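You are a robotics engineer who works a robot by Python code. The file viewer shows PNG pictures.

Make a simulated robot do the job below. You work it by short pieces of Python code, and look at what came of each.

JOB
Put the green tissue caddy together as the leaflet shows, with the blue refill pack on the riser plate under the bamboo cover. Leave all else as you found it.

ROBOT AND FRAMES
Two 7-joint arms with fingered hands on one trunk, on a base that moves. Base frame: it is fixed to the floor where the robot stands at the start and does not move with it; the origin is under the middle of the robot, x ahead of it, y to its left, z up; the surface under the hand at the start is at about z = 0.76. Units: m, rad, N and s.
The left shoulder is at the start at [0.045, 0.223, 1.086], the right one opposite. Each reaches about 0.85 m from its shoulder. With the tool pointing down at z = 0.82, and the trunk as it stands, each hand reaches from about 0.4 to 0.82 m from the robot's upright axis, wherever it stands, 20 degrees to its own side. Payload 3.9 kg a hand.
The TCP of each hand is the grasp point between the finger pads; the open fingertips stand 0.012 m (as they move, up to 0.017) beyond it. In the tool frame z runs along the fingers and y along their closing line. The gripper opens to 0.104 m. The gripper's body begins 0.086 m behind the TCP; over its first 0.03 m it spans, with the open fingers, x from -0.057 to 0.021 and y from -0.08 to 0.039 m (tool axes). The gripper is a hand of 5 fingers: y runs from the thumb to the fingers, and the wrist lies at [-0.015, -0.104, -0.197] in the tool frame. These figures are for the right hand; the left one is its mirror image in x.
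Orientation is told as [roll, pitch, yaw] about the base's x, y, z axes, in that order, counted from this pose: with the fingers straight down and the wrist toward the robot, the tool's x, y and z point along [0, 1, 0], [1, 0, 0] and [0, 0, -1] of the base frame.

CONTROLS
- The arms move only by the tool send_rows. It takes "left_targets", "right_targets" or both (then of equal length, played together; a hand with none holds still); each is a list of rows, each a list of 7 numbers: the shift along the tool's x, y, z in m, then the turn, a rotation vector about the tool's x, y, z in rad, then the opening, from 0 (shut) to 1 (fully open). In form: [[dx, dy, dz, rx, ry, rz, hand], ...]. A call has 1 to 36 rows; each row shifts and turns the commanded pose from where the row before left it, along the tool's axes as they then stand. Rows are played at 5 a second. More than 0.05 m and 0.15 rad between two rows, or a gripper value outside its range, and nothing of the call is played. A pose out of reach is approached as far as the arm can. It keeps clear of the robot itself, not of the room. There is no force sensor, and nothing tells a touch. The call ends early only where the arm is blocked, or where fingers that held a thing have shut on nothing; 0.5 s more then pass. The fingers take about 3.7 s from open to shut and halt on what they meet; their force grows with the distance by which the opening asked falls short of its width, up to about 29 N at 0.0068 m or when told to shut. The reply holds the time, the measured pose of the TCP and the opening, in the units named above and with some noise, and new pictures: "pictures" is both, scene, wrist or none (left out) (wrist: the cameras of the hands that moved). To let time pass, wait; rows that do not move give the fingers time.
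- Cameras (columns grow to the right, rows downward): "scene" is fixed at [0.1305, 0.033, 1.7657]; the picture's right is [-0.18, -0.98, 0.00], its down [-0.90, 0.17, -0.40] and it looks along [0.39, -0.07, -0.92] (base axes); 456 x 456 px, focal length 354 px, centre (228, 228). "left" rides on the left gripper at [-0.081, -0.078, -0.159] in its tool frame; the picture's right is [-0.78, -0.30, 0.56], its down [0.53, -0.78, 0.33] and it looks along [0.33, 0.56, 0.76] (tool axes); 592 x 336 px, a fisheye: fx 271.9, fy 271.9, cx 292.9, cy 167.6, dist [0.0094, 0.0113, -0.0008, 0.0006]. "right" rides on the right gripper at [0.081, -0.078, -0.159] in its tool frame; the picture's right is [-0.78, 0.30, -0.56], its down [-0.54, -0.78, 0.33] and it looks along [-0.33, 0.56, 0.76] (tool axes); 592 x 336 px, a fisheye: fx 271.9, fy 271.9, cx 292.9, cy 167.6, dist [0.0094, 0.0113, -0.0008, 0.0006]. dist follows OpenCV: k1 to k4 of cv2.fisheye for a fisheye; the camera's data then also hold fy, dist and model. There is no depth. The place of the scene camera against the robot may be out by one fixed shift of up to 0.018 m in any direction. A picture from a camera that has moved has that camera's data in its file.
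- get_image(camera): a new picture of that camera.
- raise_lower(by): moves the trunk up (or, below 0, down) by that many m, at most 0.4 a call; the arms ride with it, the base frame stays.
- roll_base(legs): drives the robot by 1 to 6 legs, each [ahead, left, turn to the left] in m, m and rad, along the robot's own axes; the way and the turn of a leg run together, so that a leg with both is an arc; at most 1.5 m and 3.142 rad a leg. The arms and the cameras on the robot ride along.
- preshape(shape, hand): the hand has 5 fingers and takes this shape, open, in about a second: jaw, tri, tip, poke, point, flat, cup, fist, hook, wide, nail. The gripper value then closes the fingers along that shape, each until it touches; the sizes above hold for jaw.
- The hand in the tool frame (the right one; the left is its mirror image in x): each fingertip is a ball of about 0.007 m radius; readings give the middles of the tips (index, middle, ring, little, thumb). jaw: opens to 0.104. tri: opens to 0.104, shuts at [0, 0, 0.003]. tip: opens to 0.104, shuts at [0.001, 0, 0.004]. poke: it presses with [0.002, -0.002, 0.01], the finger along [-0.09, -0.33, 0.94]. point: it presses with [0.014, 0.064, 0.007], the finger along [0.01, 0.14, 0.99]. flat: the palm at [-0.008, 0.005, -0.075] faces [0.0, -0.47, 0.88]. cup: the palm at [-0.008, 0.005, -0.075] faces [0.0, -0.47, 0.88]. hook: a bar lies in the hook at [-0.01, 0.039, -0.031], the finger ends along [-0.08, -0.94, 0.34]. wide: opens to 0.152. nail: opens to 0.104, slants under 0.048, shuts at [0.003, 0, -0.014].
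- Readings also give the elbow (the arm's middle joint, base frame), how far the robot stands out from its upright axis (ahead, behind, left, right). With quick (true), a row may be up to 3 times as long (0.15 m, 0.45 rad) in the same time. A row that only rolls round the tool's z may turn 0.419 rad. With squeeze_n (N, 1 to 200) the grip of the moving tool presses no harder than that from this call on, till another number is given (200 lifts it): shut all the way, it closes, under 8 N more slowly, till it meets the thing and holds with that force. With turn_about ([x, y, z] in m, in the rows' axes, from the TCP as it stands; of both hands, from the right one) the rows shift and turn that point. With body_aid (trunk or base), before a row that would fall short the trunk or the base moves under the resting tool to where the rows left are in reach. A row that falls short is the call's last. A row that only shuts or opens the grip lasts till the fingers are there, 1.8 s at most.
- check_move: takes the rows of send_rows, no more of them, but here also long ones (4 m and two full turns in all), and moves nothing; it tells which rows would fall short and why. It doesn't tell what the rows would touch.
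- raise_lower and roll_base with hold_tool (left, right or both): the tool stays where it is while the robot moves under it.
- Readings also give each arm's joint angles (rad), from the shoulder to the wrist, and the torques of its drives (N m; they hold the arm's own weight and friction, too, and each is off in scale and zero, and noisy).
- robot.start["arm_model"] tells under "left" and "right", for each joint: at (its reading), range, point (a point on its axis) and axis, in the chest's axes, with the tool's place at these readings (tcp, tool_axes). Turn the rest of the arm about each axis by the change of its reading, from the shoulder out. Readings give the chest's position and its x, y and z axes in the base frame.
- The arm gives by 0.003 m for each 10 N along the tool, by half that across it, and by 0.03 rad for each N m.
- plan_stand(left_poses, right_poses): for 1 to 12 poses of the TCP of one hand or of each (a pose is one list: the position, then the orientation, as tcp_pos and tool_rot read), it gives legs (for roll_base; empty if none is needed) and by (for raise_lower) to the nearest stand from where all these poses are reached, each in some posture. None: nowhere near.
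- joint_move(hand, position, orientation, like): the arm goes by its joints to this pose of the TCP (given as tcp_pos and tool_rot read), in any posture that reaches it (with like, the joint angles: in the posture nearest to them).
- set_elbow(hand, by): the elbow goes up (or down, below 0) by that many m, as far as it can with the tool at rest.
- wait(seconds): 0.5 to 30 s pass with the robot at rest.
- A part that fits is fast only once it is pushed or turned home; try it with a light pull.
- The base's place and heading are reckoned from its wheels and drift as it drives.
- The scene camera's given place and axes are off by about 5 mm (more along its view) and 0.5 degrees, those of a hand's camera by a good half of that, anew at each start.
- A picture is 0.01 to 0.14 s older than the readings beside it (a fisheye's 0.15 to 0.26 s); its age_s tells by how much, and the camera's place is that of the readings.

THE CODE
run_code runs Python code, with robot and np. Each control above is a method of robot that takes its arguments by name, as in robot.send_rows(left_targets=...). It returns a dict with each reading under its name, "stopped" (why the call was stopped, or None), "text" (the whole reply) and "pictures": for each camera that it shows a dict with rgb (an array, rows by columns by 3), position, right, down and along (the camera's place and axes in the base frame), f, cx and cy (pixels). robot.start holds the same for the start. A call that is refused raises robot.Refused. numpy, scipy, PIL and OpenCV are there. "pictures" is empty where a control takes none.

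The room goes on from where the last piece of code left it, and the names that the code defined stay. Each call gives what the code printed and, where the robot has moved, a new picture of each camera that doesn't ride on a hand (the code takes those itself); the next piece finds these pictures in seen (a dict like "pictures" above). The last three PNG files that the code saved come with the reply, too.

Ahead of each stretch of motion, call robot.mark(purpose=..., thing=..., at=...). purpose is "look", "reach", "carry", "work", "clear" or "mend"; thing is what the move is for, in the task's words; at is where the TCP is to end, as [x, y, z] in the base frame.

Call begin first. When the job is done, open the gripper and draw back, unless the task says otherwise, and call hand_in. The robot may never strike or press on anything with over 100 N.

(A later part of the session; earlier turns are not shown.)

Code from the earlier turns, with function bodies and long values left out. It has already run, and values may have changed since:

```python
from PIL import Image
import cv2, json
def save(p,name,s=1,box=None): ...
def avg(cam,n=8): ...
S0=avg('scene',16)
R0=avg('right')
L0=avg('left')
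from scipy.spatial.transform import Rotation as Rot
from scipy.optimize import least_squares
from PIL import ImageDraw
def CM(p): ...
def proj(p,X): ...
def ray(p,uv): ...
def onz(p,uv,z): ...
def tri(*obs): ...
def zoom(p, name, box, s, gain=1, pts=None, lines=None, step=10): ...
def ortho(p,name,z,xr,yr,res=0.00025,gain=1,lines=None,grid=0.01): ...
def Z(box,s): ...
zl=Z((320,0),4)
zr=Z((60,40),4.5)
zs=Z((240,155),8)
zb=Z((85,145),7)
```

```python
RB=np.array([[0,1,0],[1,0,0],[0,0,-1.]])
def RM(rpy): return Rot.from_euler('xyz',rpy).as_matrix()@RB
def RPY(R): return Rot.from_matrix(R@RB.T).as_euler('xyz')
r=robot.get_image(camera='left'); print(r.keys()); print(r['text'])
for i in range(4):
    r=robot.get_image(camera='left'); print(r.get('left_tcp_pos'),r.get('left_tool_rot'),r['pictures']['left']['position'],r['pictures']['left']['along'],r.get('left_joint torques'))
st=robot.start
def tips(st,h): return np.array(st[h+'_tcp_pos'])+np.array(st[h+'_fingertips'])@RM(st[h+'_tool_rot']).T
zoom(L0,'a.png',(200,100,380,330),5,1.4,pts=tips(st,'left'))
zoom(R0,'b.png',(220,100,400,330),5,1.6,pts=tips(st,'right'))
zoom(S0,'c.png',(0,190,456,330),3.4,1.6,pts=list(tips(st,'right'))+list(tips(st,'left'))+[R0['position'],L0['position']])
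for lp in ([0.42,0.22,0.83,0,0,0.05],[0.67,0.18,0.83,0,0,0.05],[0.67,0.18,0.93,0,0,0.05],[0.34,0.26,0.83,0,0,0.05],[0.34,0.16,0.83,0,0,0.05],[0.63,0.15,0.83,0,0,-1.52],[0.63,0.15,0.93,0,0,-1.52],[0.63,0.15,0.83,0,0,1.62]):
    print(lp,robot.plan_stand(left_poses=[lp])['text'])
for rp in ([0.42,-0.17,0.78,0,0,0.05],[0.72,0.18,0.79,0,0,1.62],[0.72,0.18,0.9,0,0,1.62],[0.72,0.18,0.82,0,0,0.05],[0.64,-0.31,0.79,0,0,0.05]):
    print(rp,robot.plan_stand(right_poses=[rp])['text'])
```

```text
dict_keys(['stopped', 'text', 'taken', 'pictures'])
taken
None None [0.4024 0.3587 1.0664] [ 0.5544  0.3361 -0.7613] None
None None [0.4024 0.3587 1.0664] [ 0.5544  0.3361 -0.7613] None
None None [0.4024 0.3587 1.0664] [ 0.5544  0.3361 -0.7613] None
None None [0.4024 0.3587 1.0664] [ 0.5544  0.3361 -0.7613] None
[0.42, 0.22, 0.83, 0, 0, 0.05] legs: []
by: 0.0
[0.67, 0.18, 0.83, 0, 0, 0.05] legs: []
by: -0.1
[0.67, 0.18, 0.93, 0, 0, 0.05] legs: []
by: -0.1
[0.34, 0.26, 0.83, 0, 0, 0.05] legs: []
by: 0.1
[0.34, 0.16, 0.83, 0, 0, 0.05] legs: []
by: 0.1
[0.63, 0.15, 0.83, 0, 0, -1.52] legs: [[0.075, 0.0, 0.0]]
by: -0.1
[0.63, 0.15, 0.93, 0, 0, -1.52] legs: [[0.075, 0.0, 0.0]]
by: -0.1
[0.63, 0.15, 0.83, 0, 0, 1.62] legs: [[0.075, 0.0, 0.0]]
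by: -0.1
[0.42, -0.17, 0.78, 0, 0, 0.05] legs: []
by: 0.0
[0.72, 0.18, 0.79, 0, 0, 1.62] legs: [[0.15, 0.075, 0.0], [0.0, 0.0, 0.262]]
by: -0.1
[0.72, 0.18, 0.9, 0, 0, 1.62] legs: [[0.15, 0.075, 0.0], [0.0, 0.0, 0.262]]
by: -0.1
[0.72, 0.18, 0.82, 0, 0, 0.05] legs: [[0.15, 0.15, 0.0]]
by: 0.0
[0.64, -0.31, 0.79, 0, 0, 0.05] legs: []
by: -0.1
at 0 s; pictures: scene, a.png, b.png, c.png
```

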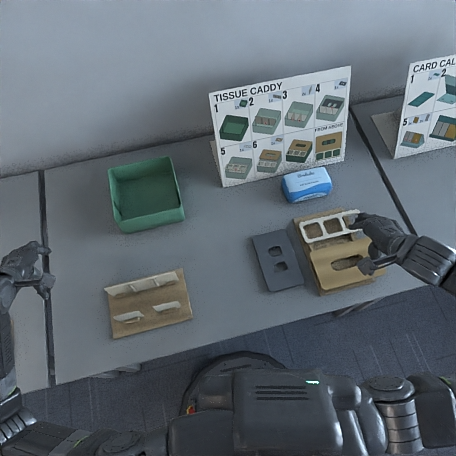

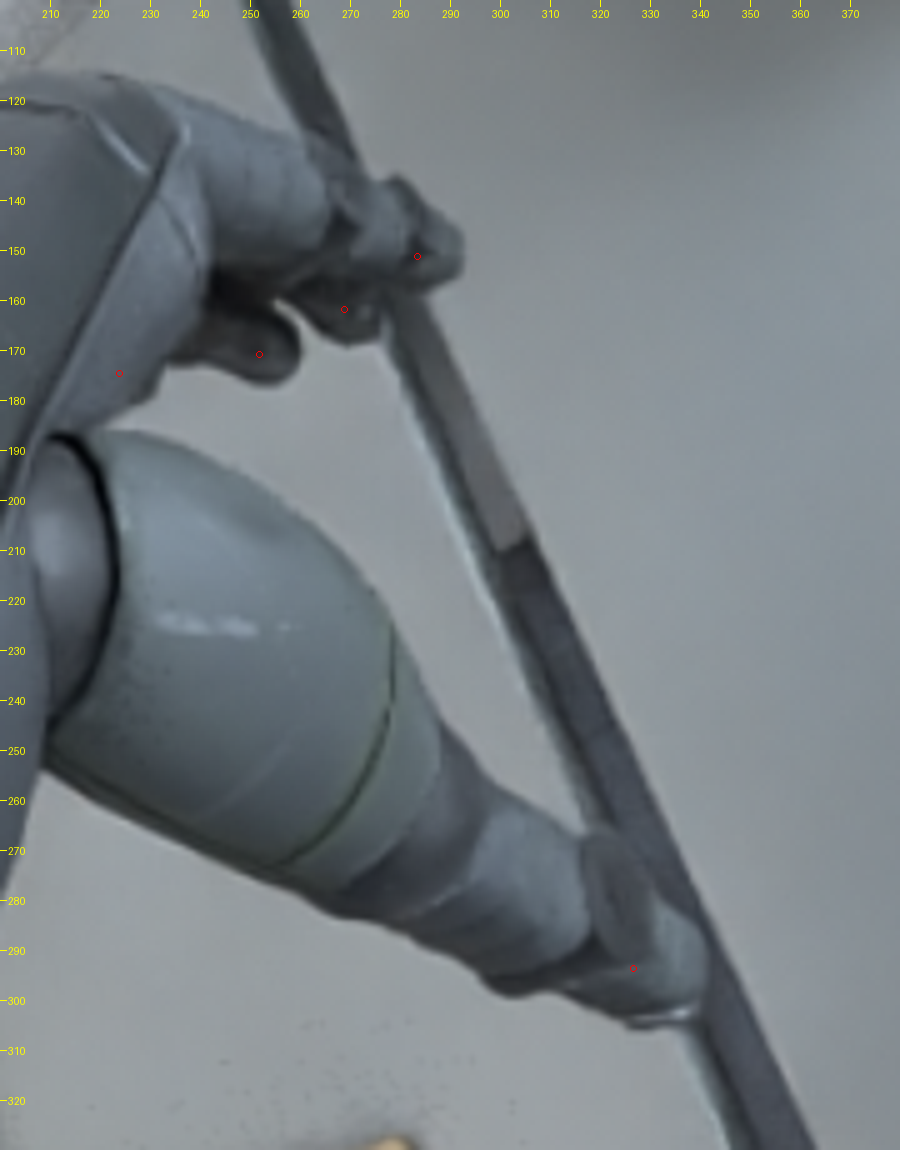

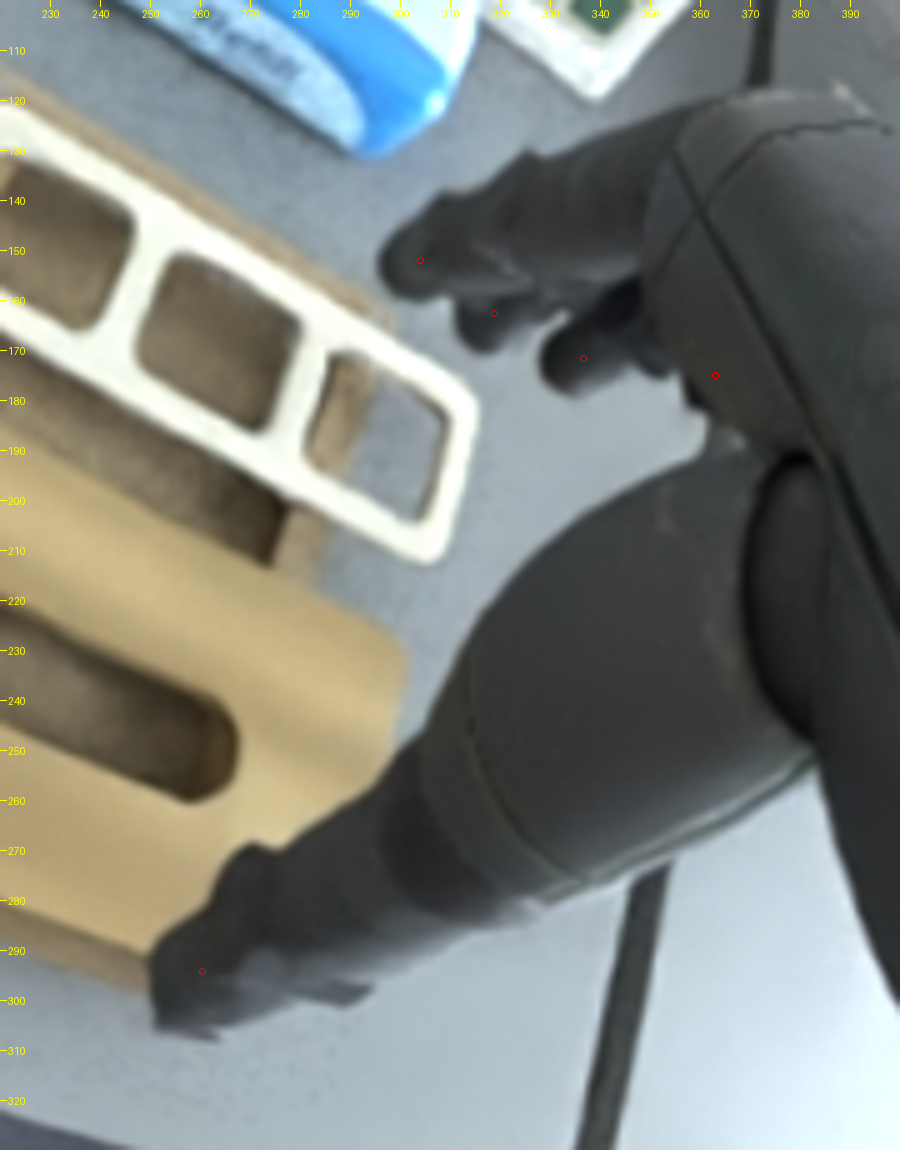

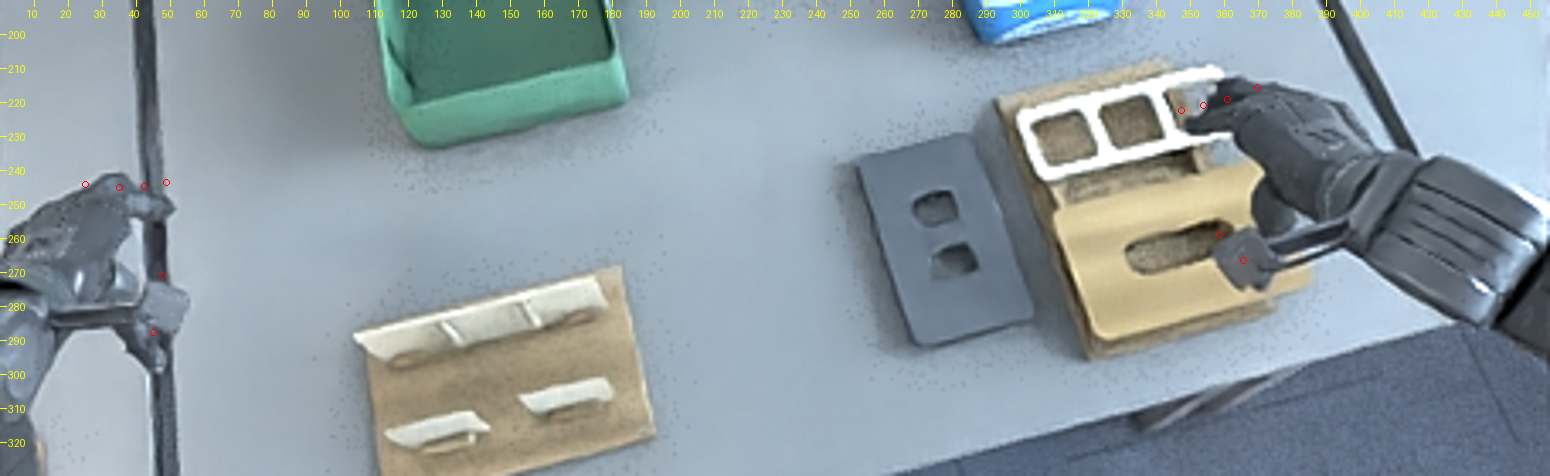

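```python
def adj(p,x):
    q=dict(p); q['position']=np.array(p['position'])+x[:3]; M=Rot.from_rotvec(x[3:6]).as_matrix()
    for k in ['right','down','along']: q[k]=M@np.array(p[k])
    return q
obs={'rackFL':[(R0,zr(708,324)),('S',zs(420,512))],'rackNL':[(R0,zr(385,968)),('S',zs(645,1130))],
'rh1':[(R0,zr(376,374)),('S',zs(283,770))],'rh2':[(R0,zr(294,497)),('S',zs(326,893))],
'fh1':[(R0,zr(759,487)),('S',zs(585,603))],'fh2':[(R0,zr(916,578)),('S',zs(745,567))],
'csl':[(R0,zr(644,832)),('S',zs(730,890))],'pack':[(R0,zr(1028,170)),('S',zs(527,158))],
'bNL':[(L0,zl(835,1289)),('S',zb(198,1358))],'bFR':[(L0,zl(1060,357)),('S',zb(683,860)),(R0,(23.5,34))],
'ltl':[(L0,zl(702,800)),('S',zb(135,1005))],'stl':[(L0,zl(941,1109)),('S',zb(197,1205))],'boxNL':[(L0,zl(350,133)),('S',zb(220,535))]}
known=[(tips(st,'left')[0],(167/3.4,190+208/3.4)),(tips(st,'left')[4],(157/3.4,190+360/3.4)),(tips(st,'right')[0],zs(890,572))]
def res(x):
    S=adj(S0,x); out=[]
    for k,o in obs.items():
        o=[(S if isinstance(p,str) else p,uv) for p,uv in o]; X,_=tri(*o)
        for p,uv in o: out+=list(proj(p,X)-uv)
        if k in('bNL','bFR','rackFL','rackNL'): out.append((X[2]-x[6])/0.002)
    for X,uv in known: out+=list((proj(S,X)-uv))
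    return np.r_[out,x[:3]/0.012,x[3:6]/0.01]
sol=least_squares(res,np.r_[np.zeros(6),0.765],loss='soft_l1',x_scale=0.01); xS=sol.x; print(xS)
S0c=adj(S0,xS)
for k,o in obs.items(): print(k,tri(*[(S0c if isinstance(p,str) else p,uv) for p,uv in o]))
AM=st['arm_model']
def FK(h,q):
    m=AM[h]; R=np.eye(3); t=np.zeros(3); pts=[]
    for i in range(7):
        P=np.array(m['point'][i]); pts.append(R@P+t)
        Ri=Rot.from_rotvec(np.array(m['axis'][i])*(q[i]-m['at'][i])).as_matrix()
        t=R@(P-Ri@P)+t; R=R@Ri
    return R@np.array(m['tcp'])+t,R@np.array(m['tool_axes']).T,pts
def IK(h,P,R,s,q0=None):
    C=np.array(s['chest axes']).T; c=np.array(s['chest position']); Pc=C.T@(P-c); Rc=C.T@R
    rg=np.array(AM[h]['range']); q0=np.clip(np.array(s[h+'_joint angles'] if q0 is None else q0),rg[:,0]+.06,rg[:,1]-.06)
    def f(q):
        p,r,_=FK(h,q); return np.r_[p-Pc,0.2*Rot.from_matrix(r@Rc.T).as_rotvec(),0.002*(q-q0)]
    o=least_squares(f,q0,bounds=(rg[:,0]+.05,rg[:,1]-.05)); return o.x,np.linalg.norm(o.fun[:6]),C@FK(h,o.x)[2][3]+c
for lp in ([0.44,0.22,0.83,0,0,0.05],[0.68,0.18,0.83,0,0,0.05],[0.355,0.26,0.83,0,0,0.05],[0.36,0.16,0.83,0,0,0.05],[0.36,0.16,0.83,0.3,0,0.05],[0.65,0.15,0.83,0,0,-1.52],[0.65,0.15,0.83,0.3,0,-1.52]):
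    print(lp,IK('left',np.array(lp[:3]),RM(lp[3:]),st))
ortho(S0c,'a.png',0.84,(0.3,0.85),(0.0,0.35),0.0004,1.3,grid=0.02)
```

```text
[ 0.0139 -0.0013 -0.0047  0.0048 -0.0053 -0.007   0.766 ]
rackFL (array([ 0.5678, -0.247 ,  0.7661]), [array([ 0.3, -0.1]), array([-0.1,  0.2])])
rackNL (array([ 0.32  , -0.263 ,  0.7642]), [array([-0. ,  0.5]), array([-0.1, -0.2])])
rh1 (array([ 0.4703, -0.167 ,  0.7781]), [array([ 0.2, -0.2]), array([-0. ,  0.2])])
rh2 (array([ 0.4209, -0.1705,  0.7803]), [array([ 0.2, -0.2]), array([0. , 0.1])])
fh1 (array([ 0.5109, -0.2921,  0.785 ]), [array([ 0.7, -0.2]), array([-0.2,  0.3])])
fh2 (array([ 0.5128, -0.354 ,  0.7885]), [array([ 0.7, -0. ]), array([-0.3,  0.2])])
csl (array([ 0.3887, -0.308 ,  0.7964]), [array([ 0.8, -1.3]), array([0.1, 0.7])])
pack (array([ 0.6876, -0.3145,  0.8148]), [array([-0. , -0.1]), array([0., 0.])])
bNL (array([0.3132, 0.3204, 0.7664]), [array([-0.5,  1.1]), array([ 0.3, -0.3])])
bFR (array([0.4757, 0.1104, 0.7672]), [array([ 0.1, -0.5]), array([-0.2,  0. ]), array([-0. ,  0.4])])
ltl (array([0.4294, 0.3114, 0.8546]), [array([0. , 0.2]), array([ 0., -0.])])
stl (array([0.3543, 0.2968, 0.8406]), [array([-0.1,  0.2]), array([ 0.1, -0. ])])
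boxNL (array([0.6199, 0.2695, 0.8511]), [array([0.4, 0.1]), array([-0.1, -0.1])])
[0.44, 0.22, 0.83, 0, 0, 0.05] (array([ 0.525 ,  0.6067, -0.3516,  2.2983,  0.4395, -1.8096,  0.6844]), np.float64(3.8214403369081155e-05), array([0.1698, 0.4036, 0.842 ]))
[0.68, 0.18, 0.83, 0, 0, 0.05] (array([ 1.0651,  0.2491, -0.5047,  1.2564,  0.3316, -1.4299,  0.4269]), np.float64(4.214020192817829e-05), array([0.3147, 0.2939, 0.9119]))
[0.355, 0.26, 0.83, 0, 0, 0.05] (array([ 0.2815,  0.8088, -0.1208,  2.4633,  0.667 , -1.7667,  0.7172]), np.float64(0.023143968732486888), array([0.1013, 0.4578, 0.864 ]))
[0.36, 0.16, 0.83, 0, 0, 0.05] (array([ 0.7587,  0.6846, -0.8077,  2.4633,  0.5042, -1.9571,  1.1386]), np.float64(0.018863841588113845), array([0.2129, 0.4185, 0.8825]))
[0.36, 0.16, 0.83, 0.3, 0, 0.05] (array([ 1.5171,  0.6644, -1.6797,  2.4633,  0.7326, -1.9571,  1.6495]), np.float64(0.00044632100133406373), array([0.3113, 0.4089, 1.0362]))
[0.65, 0.15, 0.83, 0, 0, -1.52] (array([ 1.3486,  0.1389, -0.32  ,  0.5489,  0.9976, -1.6512, -1.3902]), np.float64(0.00023085388925115998), array([0.3583, 0.2617, 0.9937]))
[0.65, 0.15, 0.83, 0.3, 0, -1.52] (array([ 1.106 ,  0.2879, -0.416 ,  1.092 ,  1.084 , -1.4902, -1.3035]), np.float64(8.189279478157247e-05), array([0.3192, 0.3078, 0.9256]))
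at 0 s; pictures: a.png
```

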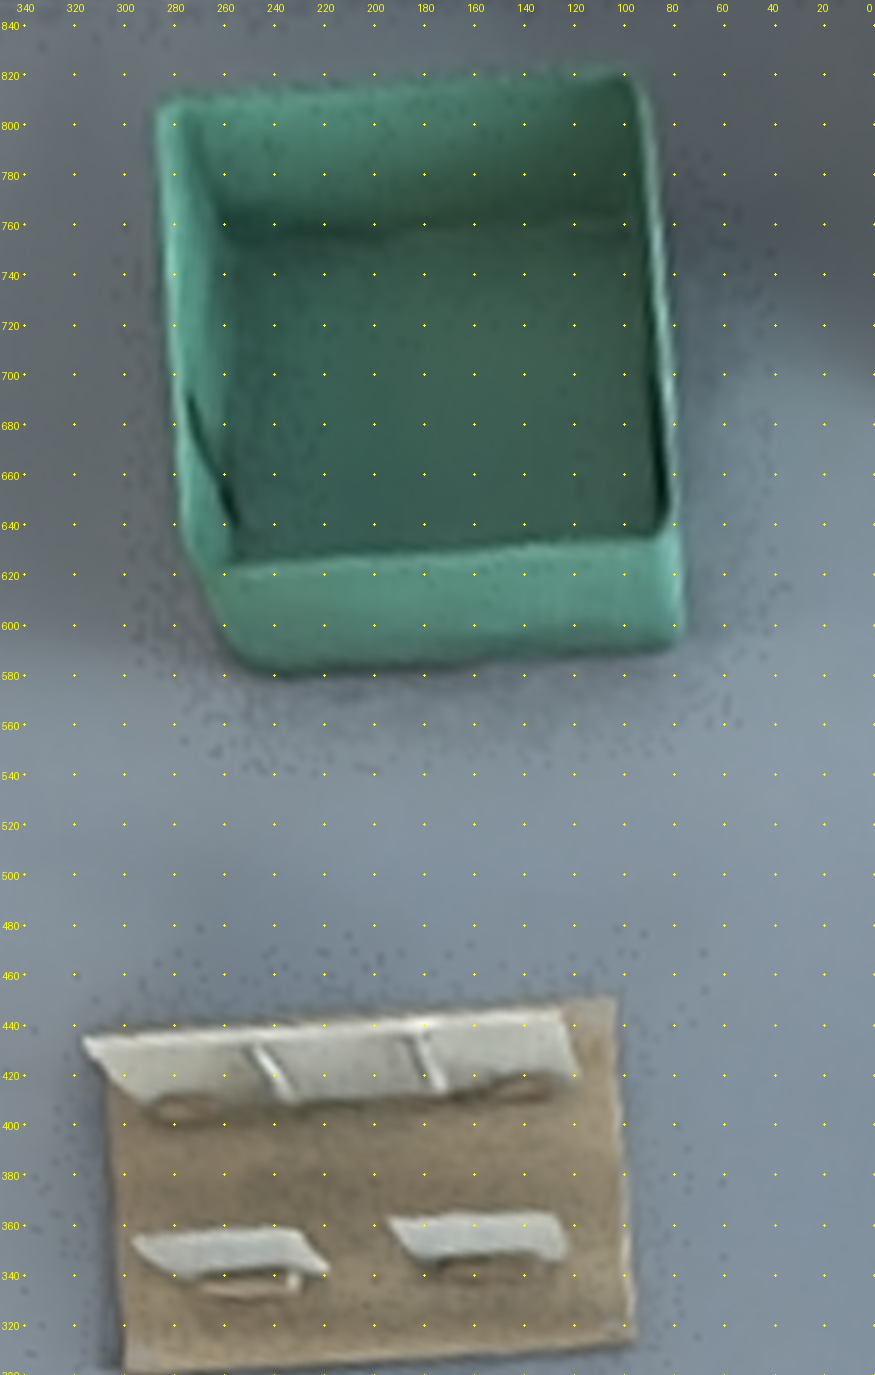

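```python
from scipy.spatial.transform import Slerp
CMD={h:dict(p=np.array(st[h+'_tcp_pos']),R=RM([0,0,0]),g=1.0) for h in('left','right')}
last=st
def plan(h,wps,v=0.035,w=0.11,ease=True,blend=0.03):
    # wps: list of (pos,R,g); None keeps. Returns list of poses
    c=CMD[h]; P=[c['p']];Rs=[c['R']];G=[c['g']]
    for p,R,g in wps:
        P.append(P[-1] if p is None else np.array(p,float)); Rs.append(Rs[-1] if R is None else (RM(R) if np.ndim(R)==1 else R)); G.append(G[-1] if g is None else g)
    P=np.array(P); T=[0]
    for i in range(1,len(P)):
        T.append(T[-1]+max(np.linalg.norm(P[i]-P[i-1])/v,Rot.from_matrix(Rs[i]@Rs[i-1].T).magnitude()/w,1e-3))
    T=np.array(T); L=T[-1]
    if ease and L>2:
        n=int(np.ceil(L+1.4)); wt=np.ones(n); wt[0]=wt[-1]=0.45; wt[1]=min(wt[1],.85); wt[-2]=min(wt[-2],.85)
    else: n=max(1,int(np.ceil(L-1e-6))); wt=np.ones(n)
    ts=np.clip(np.cumsum(wt)/wt.sum()*L,0,L); sl=Slerp(T,Rot.from_matrix(Rs)); out=[]
    for t in ts:
        b=min(blend/v,t,L-t); tt=np.linspace(t-b,t+b,9)
        out.append((np.array([np.interp(tt,T,P[:,k]).mean() for k in range(3)]),sl(t).as_matrix(),float(np.interp(t,T,G))))
    return out
def torows(h,poses):
    p,R=CMD[h]['p'],CMD[h]['R']; rows=[]
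    for q,Q,g in poses:
        rows.append([float(x) for x in np.r_[R.T@(q-p),Rot.from_matrix(R.T@Q).as_rotvec(),g]]); p,R=q,Q
    return rows
def show(r,h):
    print(h,'t',r['t'],'stop',r['stopped'],'pos',r[h+'_tcp_pos'],'rot',r[h+'_tool_rot'],'w',r[h+'_gripper_width'],'| err mm',np.round((np.array(r[h+'_tcp_pos'])-CMD[h]['p'])*1000,1),'tq',r[h+'_joint torques'])
def play(poses,**kw):
    global last
    n=max(len(p) for p in poses.values())
    poses={h:p+[p[-1]]*(n-len(p)) for h,p in poses.items()}
    r=robot.send_rows(**{h+'_targets':torows(h,p) for h,p in poses.items()},**kw); last=r
    for h,p in poses.items():
        CMD[h]=dict(p=p[-1][0],R=p[-1][1],g=p[-1][2]); show(r,h)
    if r['stopped']: print(r['text'])
    return r
def go(h,wps,v=0.035,w=0.11,ease=True,blend=0.03,**kw): return play({h:plan(h,wps,v,w,ease,blend)},**kw)
def chk(h,wps,v=0.035,w=0.11):
    t=robot.check_move(**{h+'_targets':torows(h,plan(h,wps,v,w))})['text']; print(t); return t
def sync(h,r=None):
    r=r or last; CMD[h]['p']=np.array(r[h+'_tcp_pos']); CMD[h]['R']=RM(r[h+'_tool_rot'])
t=chk('left',[([0.436,0.218,0.895],[0,0,0.062],0.4),([0.436,0.218,0.835],None,None),([0.436,0.218,0.88],None,None),([0.55,0.2,0.95],None,None),([0.69,0.18,0.95],None,None),([0.69,0.18,0.83],None,None)])
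```

```text
every row is in reach
left fingertips at the last pose, as now bent (base frame): [[0.748, 0.178, 0.828], [0.748, 0.195, 0.827], [0.748, 0.212, 0.831], [0.744, 0.227, 0.85], [0.631, 0.177, 0.829]]
at 0 s; pictures: scene
```

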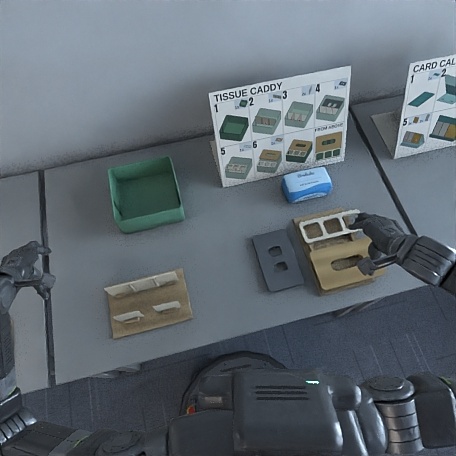

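```python
robot.mark(purpose='reach',thing='long divider',at=[0.436,0.218,0.835])
r=go('left',[([0.436,0.218,0.89],[0,0,0.062],0.4)]); print(r['text'])
L1=avg('left',4); L1['st']=r; L0['st']=st; R0['st']=st
zoom(L1,'a.png',(0,0,592,336),2.6,1.3,step=20)
```

```text
left t 2.3 stop None pos [0.4358, 0.2166, 0.8894] rot [0.002, -0.002, 0.057] w 0.0367 | err mm [-0.2 -1.4 -0.6] tq [7.0, 7.21, 7.23, 1.26, -0.37, 0.46, 0.0]
t: 2.3
left_tcp_pos: [0.4358, 0.2166, 0.8894]
left_tool_rot: [0.002, -0.002, 0.057]
left_gripper_width: 0.0367
left_shape: jaw
left_fingertips: [[-0.0068, 0.0248, 0.0041], [0.0115, 0.0254, 0.0036], [0.027, 0.0289, -0.0001], [0.0427, 0.0311, -0.0121], [-0.0002, -0.0238, 0.003]]
left_joint angles: [0.88, 0.834, -0.595, 2.337, 0.738, -1.833, 0.979]
left_joint torques: [7.0, 7.21, 7.23, 1.26, -0.37, 0.46, 0.0]
left_elbow: [0.2133, 0.4571, 0.9299]
right_tcp_pos: [0.3753, -0.3301, 0.9718]
right_tool_rot: [0.001, -0.001, 0.001]
right_gripper_width: 0.1038
right_shape: jaw
right_fingertips: [[0.006, 0.058, 0.0029], [-0.0113, 0.0595, 0.0044], [-0.0283, 0.0592, -0.0003], [-0.0429, 0.0577, -0.0188], [0.0004, -0.0591, 0.0022]]
right_joint angles: [0.513, 1.724, -0.103, 2.395, -1.74, 1.216, -2.274]
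right_joint torques: [4.48, 7.4, 4.76, -0.62, -0.79, -0.52, 0.17]
right_elbow: [0.0482, -0.5456, 1.1367]
left joints allow a turn about the tool's z of: [4.189, -1.745]
trunk travel left (down, up): [-0.206, 0.185]
robot x, y, heading: [-0.0023, -0.001, -0.001]
stands out: [0.498, 0.413, 0.534, 0.621]
chest position: [0.0056, -0.0007, 1.0889]
chest axes: [[0.9923, 0.0001, -0.1239], [0.0, 1.0, 0.0005], [0.1239, -0.0005, 0.9923]]
at 2 s; pictures: scene, a.png
```

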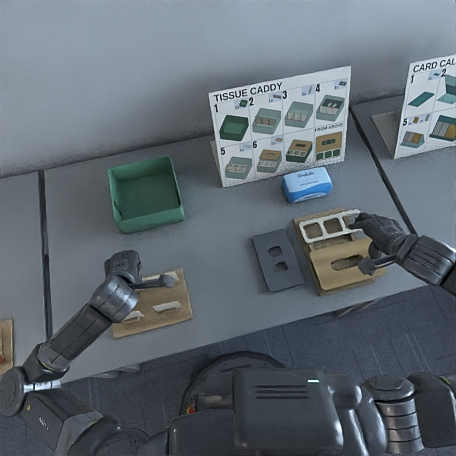

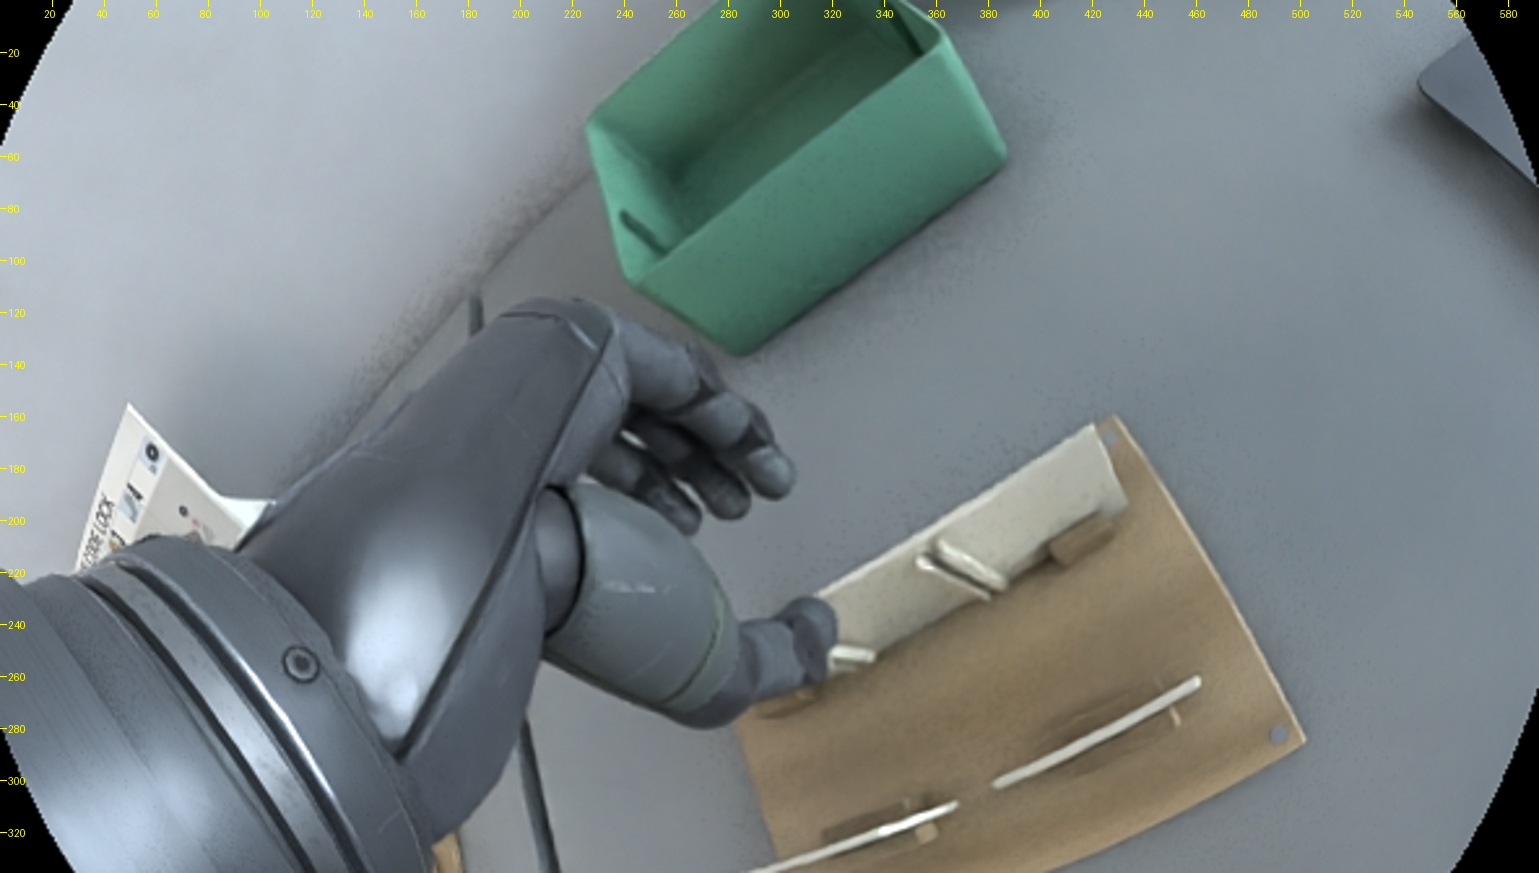

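```python
zoom(L1,'a.png',(280,150,510,336),6,1.3)
zoom(L1,'b.png',(215,0,400,145),7,1.5)
zoom(S0,'c.png',(95,260,200,345),12,1.4,step=5)
```

```text
at 2 s; pictures: a.png, b.png, c.png
```

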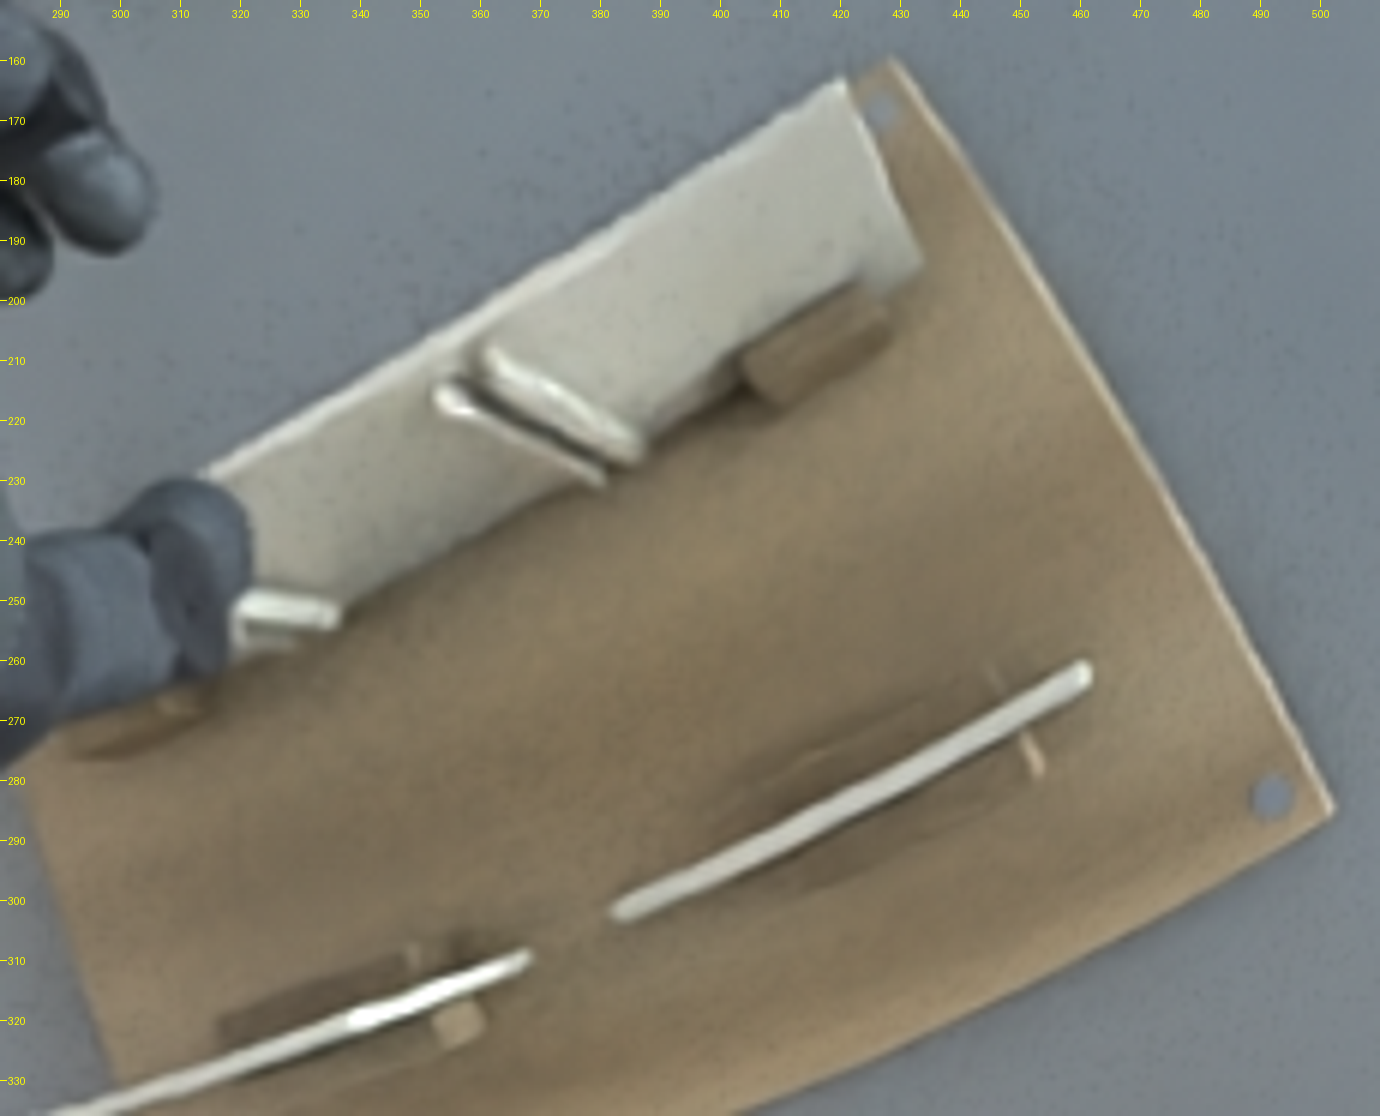

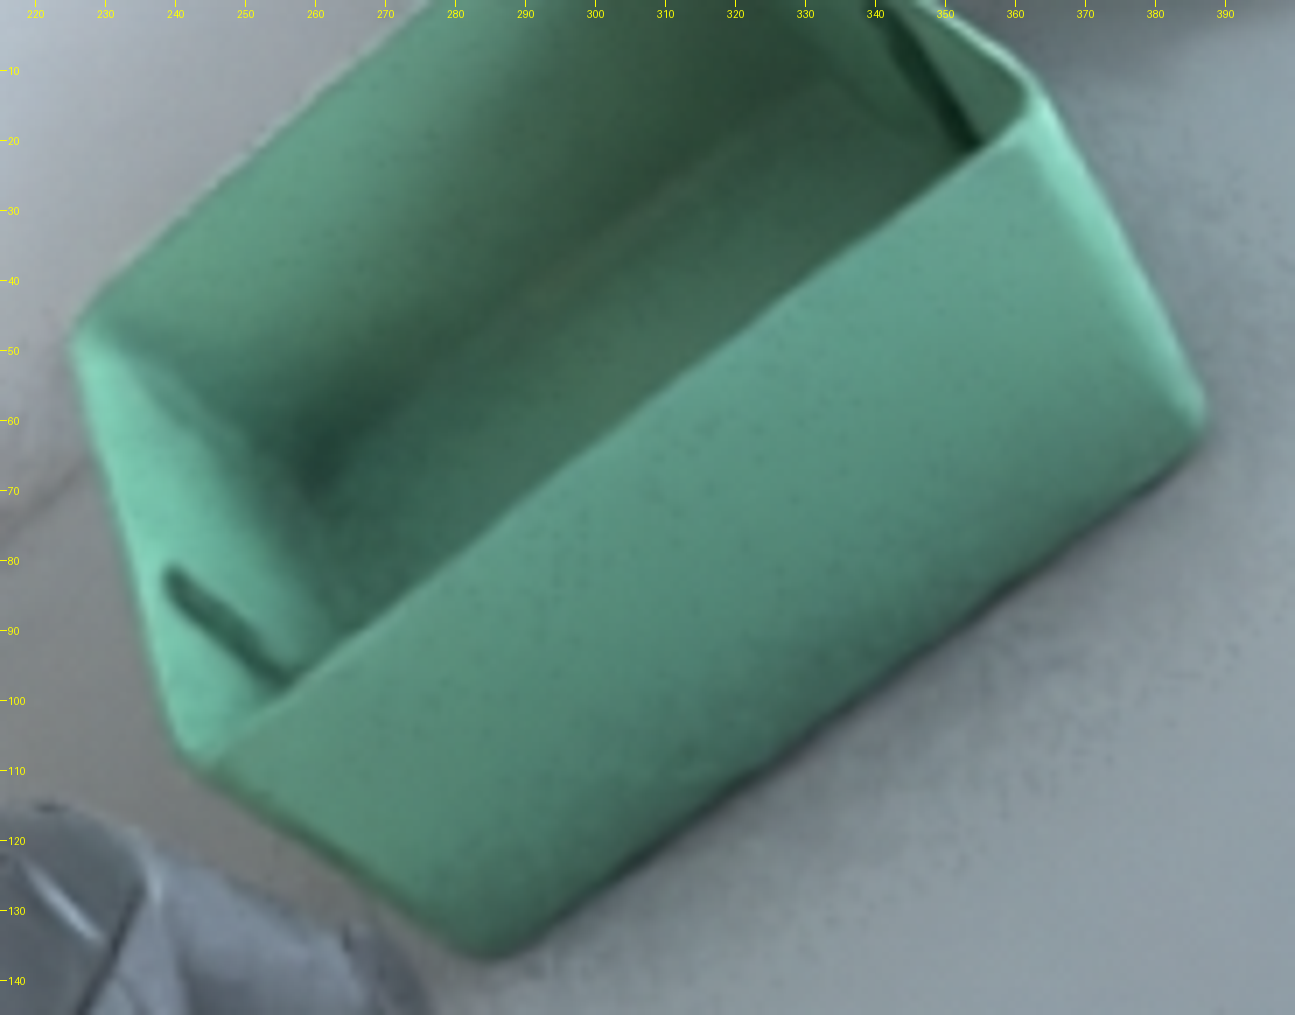

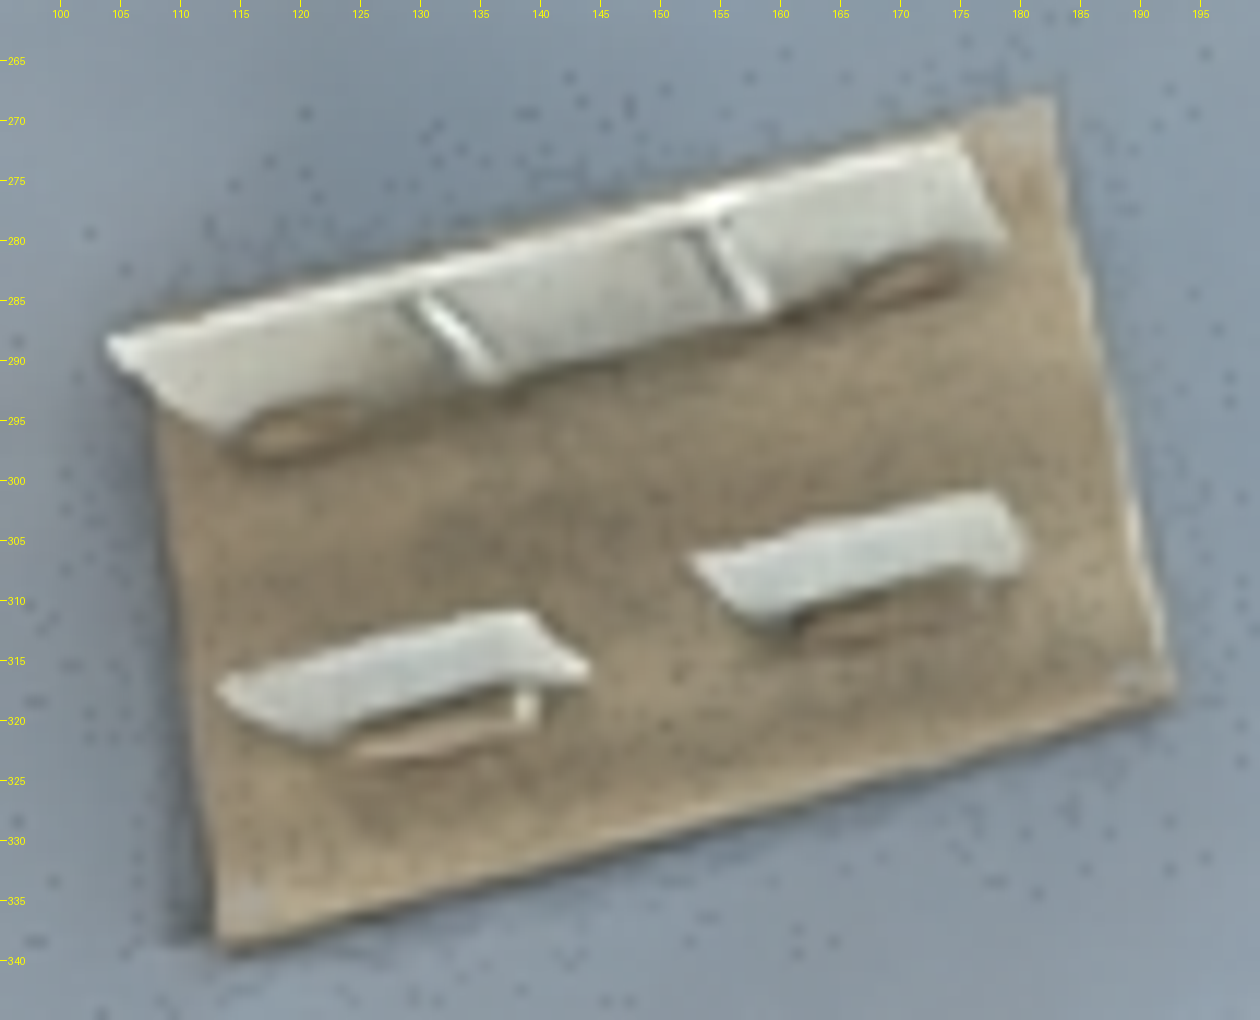

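```python
z1=Z((280,150),6); z2=Z((215,0),7); z3=Z((95,260),12)
print('screw FR',tri((L0,zl(1064,383)),(L1,z1(880,110))))
print('board FR',tri((L0,zl(1060,357)),(L1,z1(892,58))))
print('board NR',tri((S0c,z3(1175,697)),(L1,z1(1334,810))))
print('long TR',tri((S0c,z3(958,140)),(L1,z1(845,82))))
print('long BR',tri((S0c,z3(1007,243)),(L1,z1(924,265))),onz(L1,z1(924,265),0.766))
print('long BL',onz(L0,zl(667,882),0.766))
print('long TL',tri((S0c,z3(107,345)),(L0,zl(702,800))))
print('sR TR',tri((S0c,z3(997,494)),(L1,z1(1090,671))))
print('sR TL',tri((S0c,z3(692,560)),(L1,z1(614,914))))
print('sL TR',tri((S0c,z3(525,612)),(L1,z1(531,955))))
print('sL TL',tri((S0c,z3(217,686)),(L0,zl(941,1109))))
print('sL BL',onz(L0,zl(850,1102),0.766))
for z in (0.84,0.845,0.85):
    print(z,onz(L1,z1(845,82),z),onz(L1,z1(520,288),z),onz(L1,z1(215,470),z),onz(L0,zl(702,800),z),onz(L0,zl(1080,453),z))
print('groove L top',tri((S0c,zb(205,395)),(L1,z2(170,572))))
```

```text
screw FR (array([0.4688, 0.1179, 0.768 ]), [array([-0.1, -0.2]), array([0.1, 0.2])])
board FR (array([0.4759, 0.1113, 0.7678]), [array([-0.3, -0.5]), array([0.3, 0.6])])
board NR (array([0.3273, 0.1012, 0.7653]), [array([ 0.1, -0.1]), array([-0.2,  0.3])])
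long TR (array([0.4389, 0.1243, 0.8599]), [array([-0.1, -0.2]), array([0.7, 0.6])])
long BR (array([0.4387, 0.1245, 0.7737]), [array([0.1, 0. ]), array([-0.1,  0. ])]) [0.4408 0.1241 0.766 ]
long BL [0.428 0.311 0.766]
long TL (array([0.4289, 0.3118, 0.8561]), [array([ 0.1, -0.1]), array([0.1, 0.6])])
sR TR (array([0.3654, 0.1289, 0.8321]), [array([-0.1,  0.1]), array([ 0.1, -0.3])])
sR TL (array([0.3612, 0.1941, 0.8428]), [array([0., 0.]), array([-0.1, -0.1])])
sL TR (array([0.3636, 0.2334, 0.7914]), [array([3.2, 1.3]), array([-9.5, -1.6])])
sL TL (array([0.3543, 0.2969, 0.8408]), [array([ 0.1, -0. ]), array([-0.1,  0.3])])
sL BL [0.3536 0.2964 0.766 ]
0.84 [0.4478 0.1238 0.84  ] [0.4446 0.1766 0.84  ] [0.4411 0.2293 0.84  ] [0.4313 0.308  0.84  ] [0.4386 0.1865 0.84  ]
0.845 [0.4457 0.124  0.845 ] [0.4426 0.1755 0.845 ] [0.4392 0.227  0.845 ] [0.4307 0.3091 0.845 ] [0.4378 0.1903 0.845 ]
0.85 [0.4437 0.1242 0.85  ] [0.4407 0.1744 0.85  ] [0.4373 0.2247 0.85  ] [0.4301 0.3103 0.85  ] [0.437  0.1941 0.85  ]
groove L top (array([0.6887, 0.2729, 0.8454]), [array([-0.,  0.]), array([ 0.1, -0. ])])
at 2 s; pictures: none, as the robot has not moved
```

```python
robot.mark(purpose='reach',thing='long divider',at=[0.4355,0.2175,0.838])
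ps=plan('left',[([0.4355,0.2175,0.838],[0,0,0.066],0.22)],v=0.02)
ps+= [(ps[-1][0],ps[-1][1],0.0)]
r=play({'left':ps},squeeze_n=15); print(r['left_fingertips'])
def shot(h,n=4):
    p=avg(h,n); p['st']=last; return p
L2=shot('left')
zoom(L2,'a.png',(0,0,592,336),2.6,1.3,step=20)
```

```text
left t 6.2 stop None pos [0.4364, 0.2175, 0.8384] rot [0.005, 0.001, 0.062] w 0.0001 | err mm [0.9 0.  0.4] tq [6.99, 8.25, 7.78, 1.67, -0.56, 0.53, 0.11]
[[-0.0056, 0.0039, 0.0042], [0.0107, 0.0052, 0.0035], [0.0271, 0.005, 0.0006], [0.0422, 0.004, -0.0119], [0.0001, -0.0086, 0.0026]]
at 6 s; pictures: scene, a.png
```

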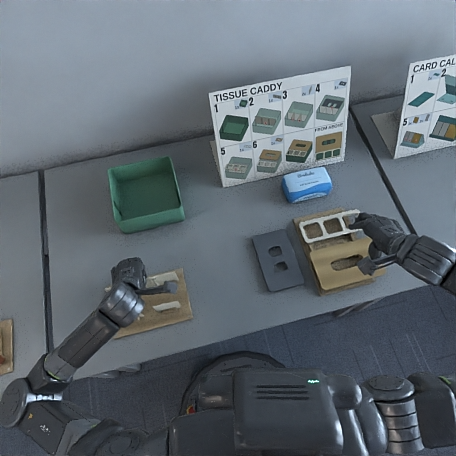

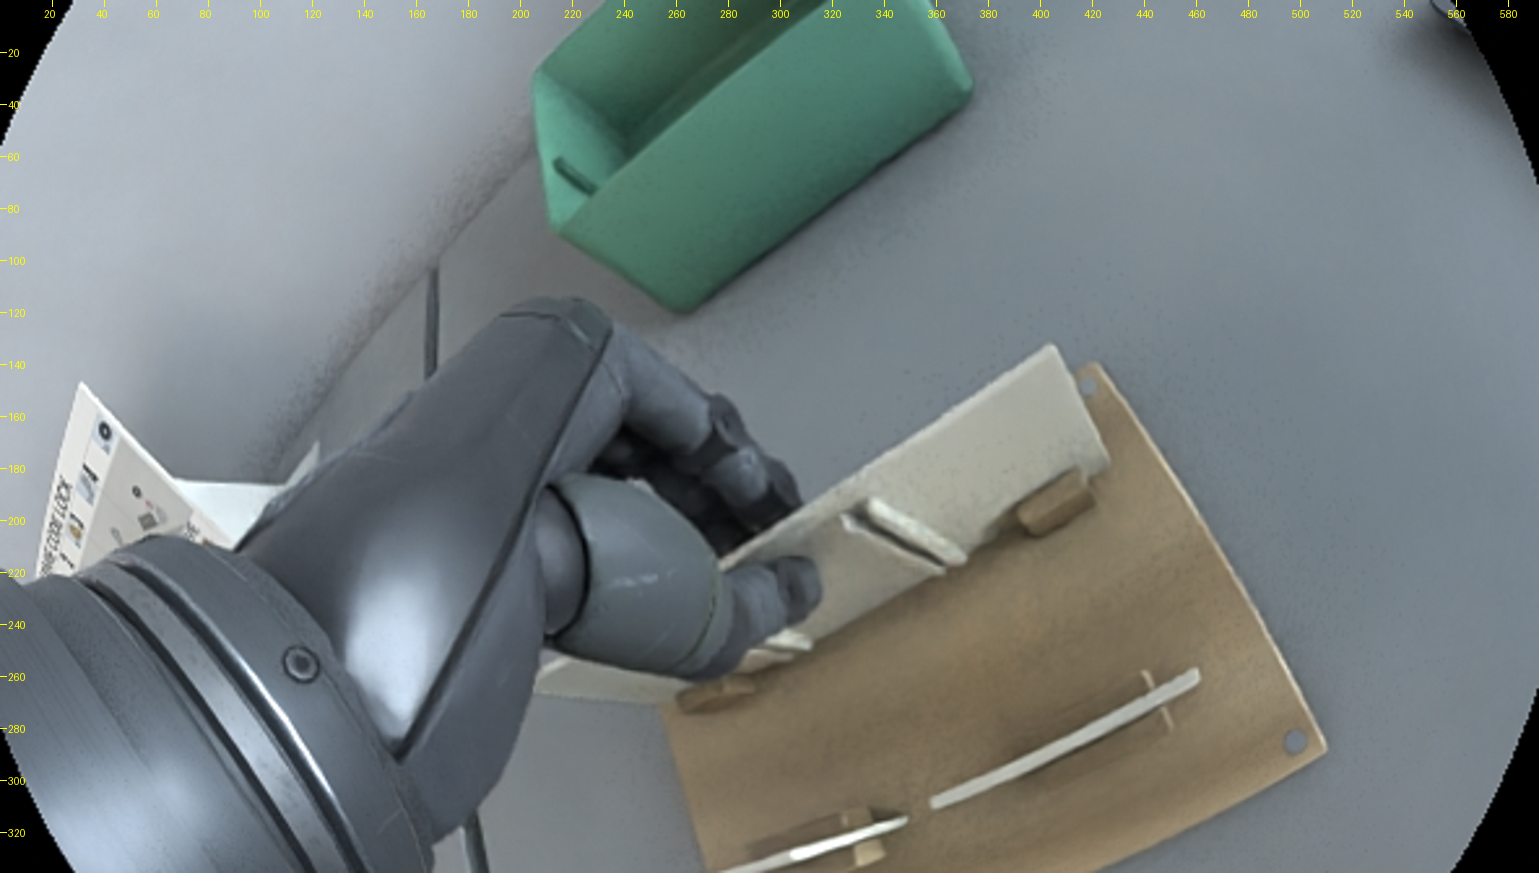

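```python
robot.mark(purpose='carry',thing='long divider',at=[0.692,0.181,0.953])
r=go('left',[([0.4355,0.2175,0.89],None,None),([0.53,0.204,0.958],None,None),([0.692,0.181,0.953],[0,0,0.062],None)],v=0.03,blend=0.02); print(r['left_fingertips'],r['chest position'])
L3=shot('left'); S3=shot('scene',6)
zoom(L3,'a.png',(170,70,470,336),5,1.3)
zoom(L2,'b.png',(190,110,520,336),4.5,1.3)
zoom(S3,'c.png',(80,130,210,250),9,1.4)
```

```text
left t 10.0 stop None pos [0.6923, 0.183, 0.9539] rot [0.001, 0.0, 0.065] w 0.0 | err mm [0.3 2.  0.9] tq [13.15, 0.8, 6.7, 2.21, -0.27, 0.67, 0.04]
[[-0.0068, 0.0052, 0.0038], [0.0107, 0.0052, 0.0035], [0.028, 0.0034, -0.0004], [0.0433, 0.0035, -0.0116], [-0.0004, -0.0083, 0.0031]] [0.0058, -0.001, 1.0908]
at 10 s; pictures: scene, a.png, b.png, c.png
```

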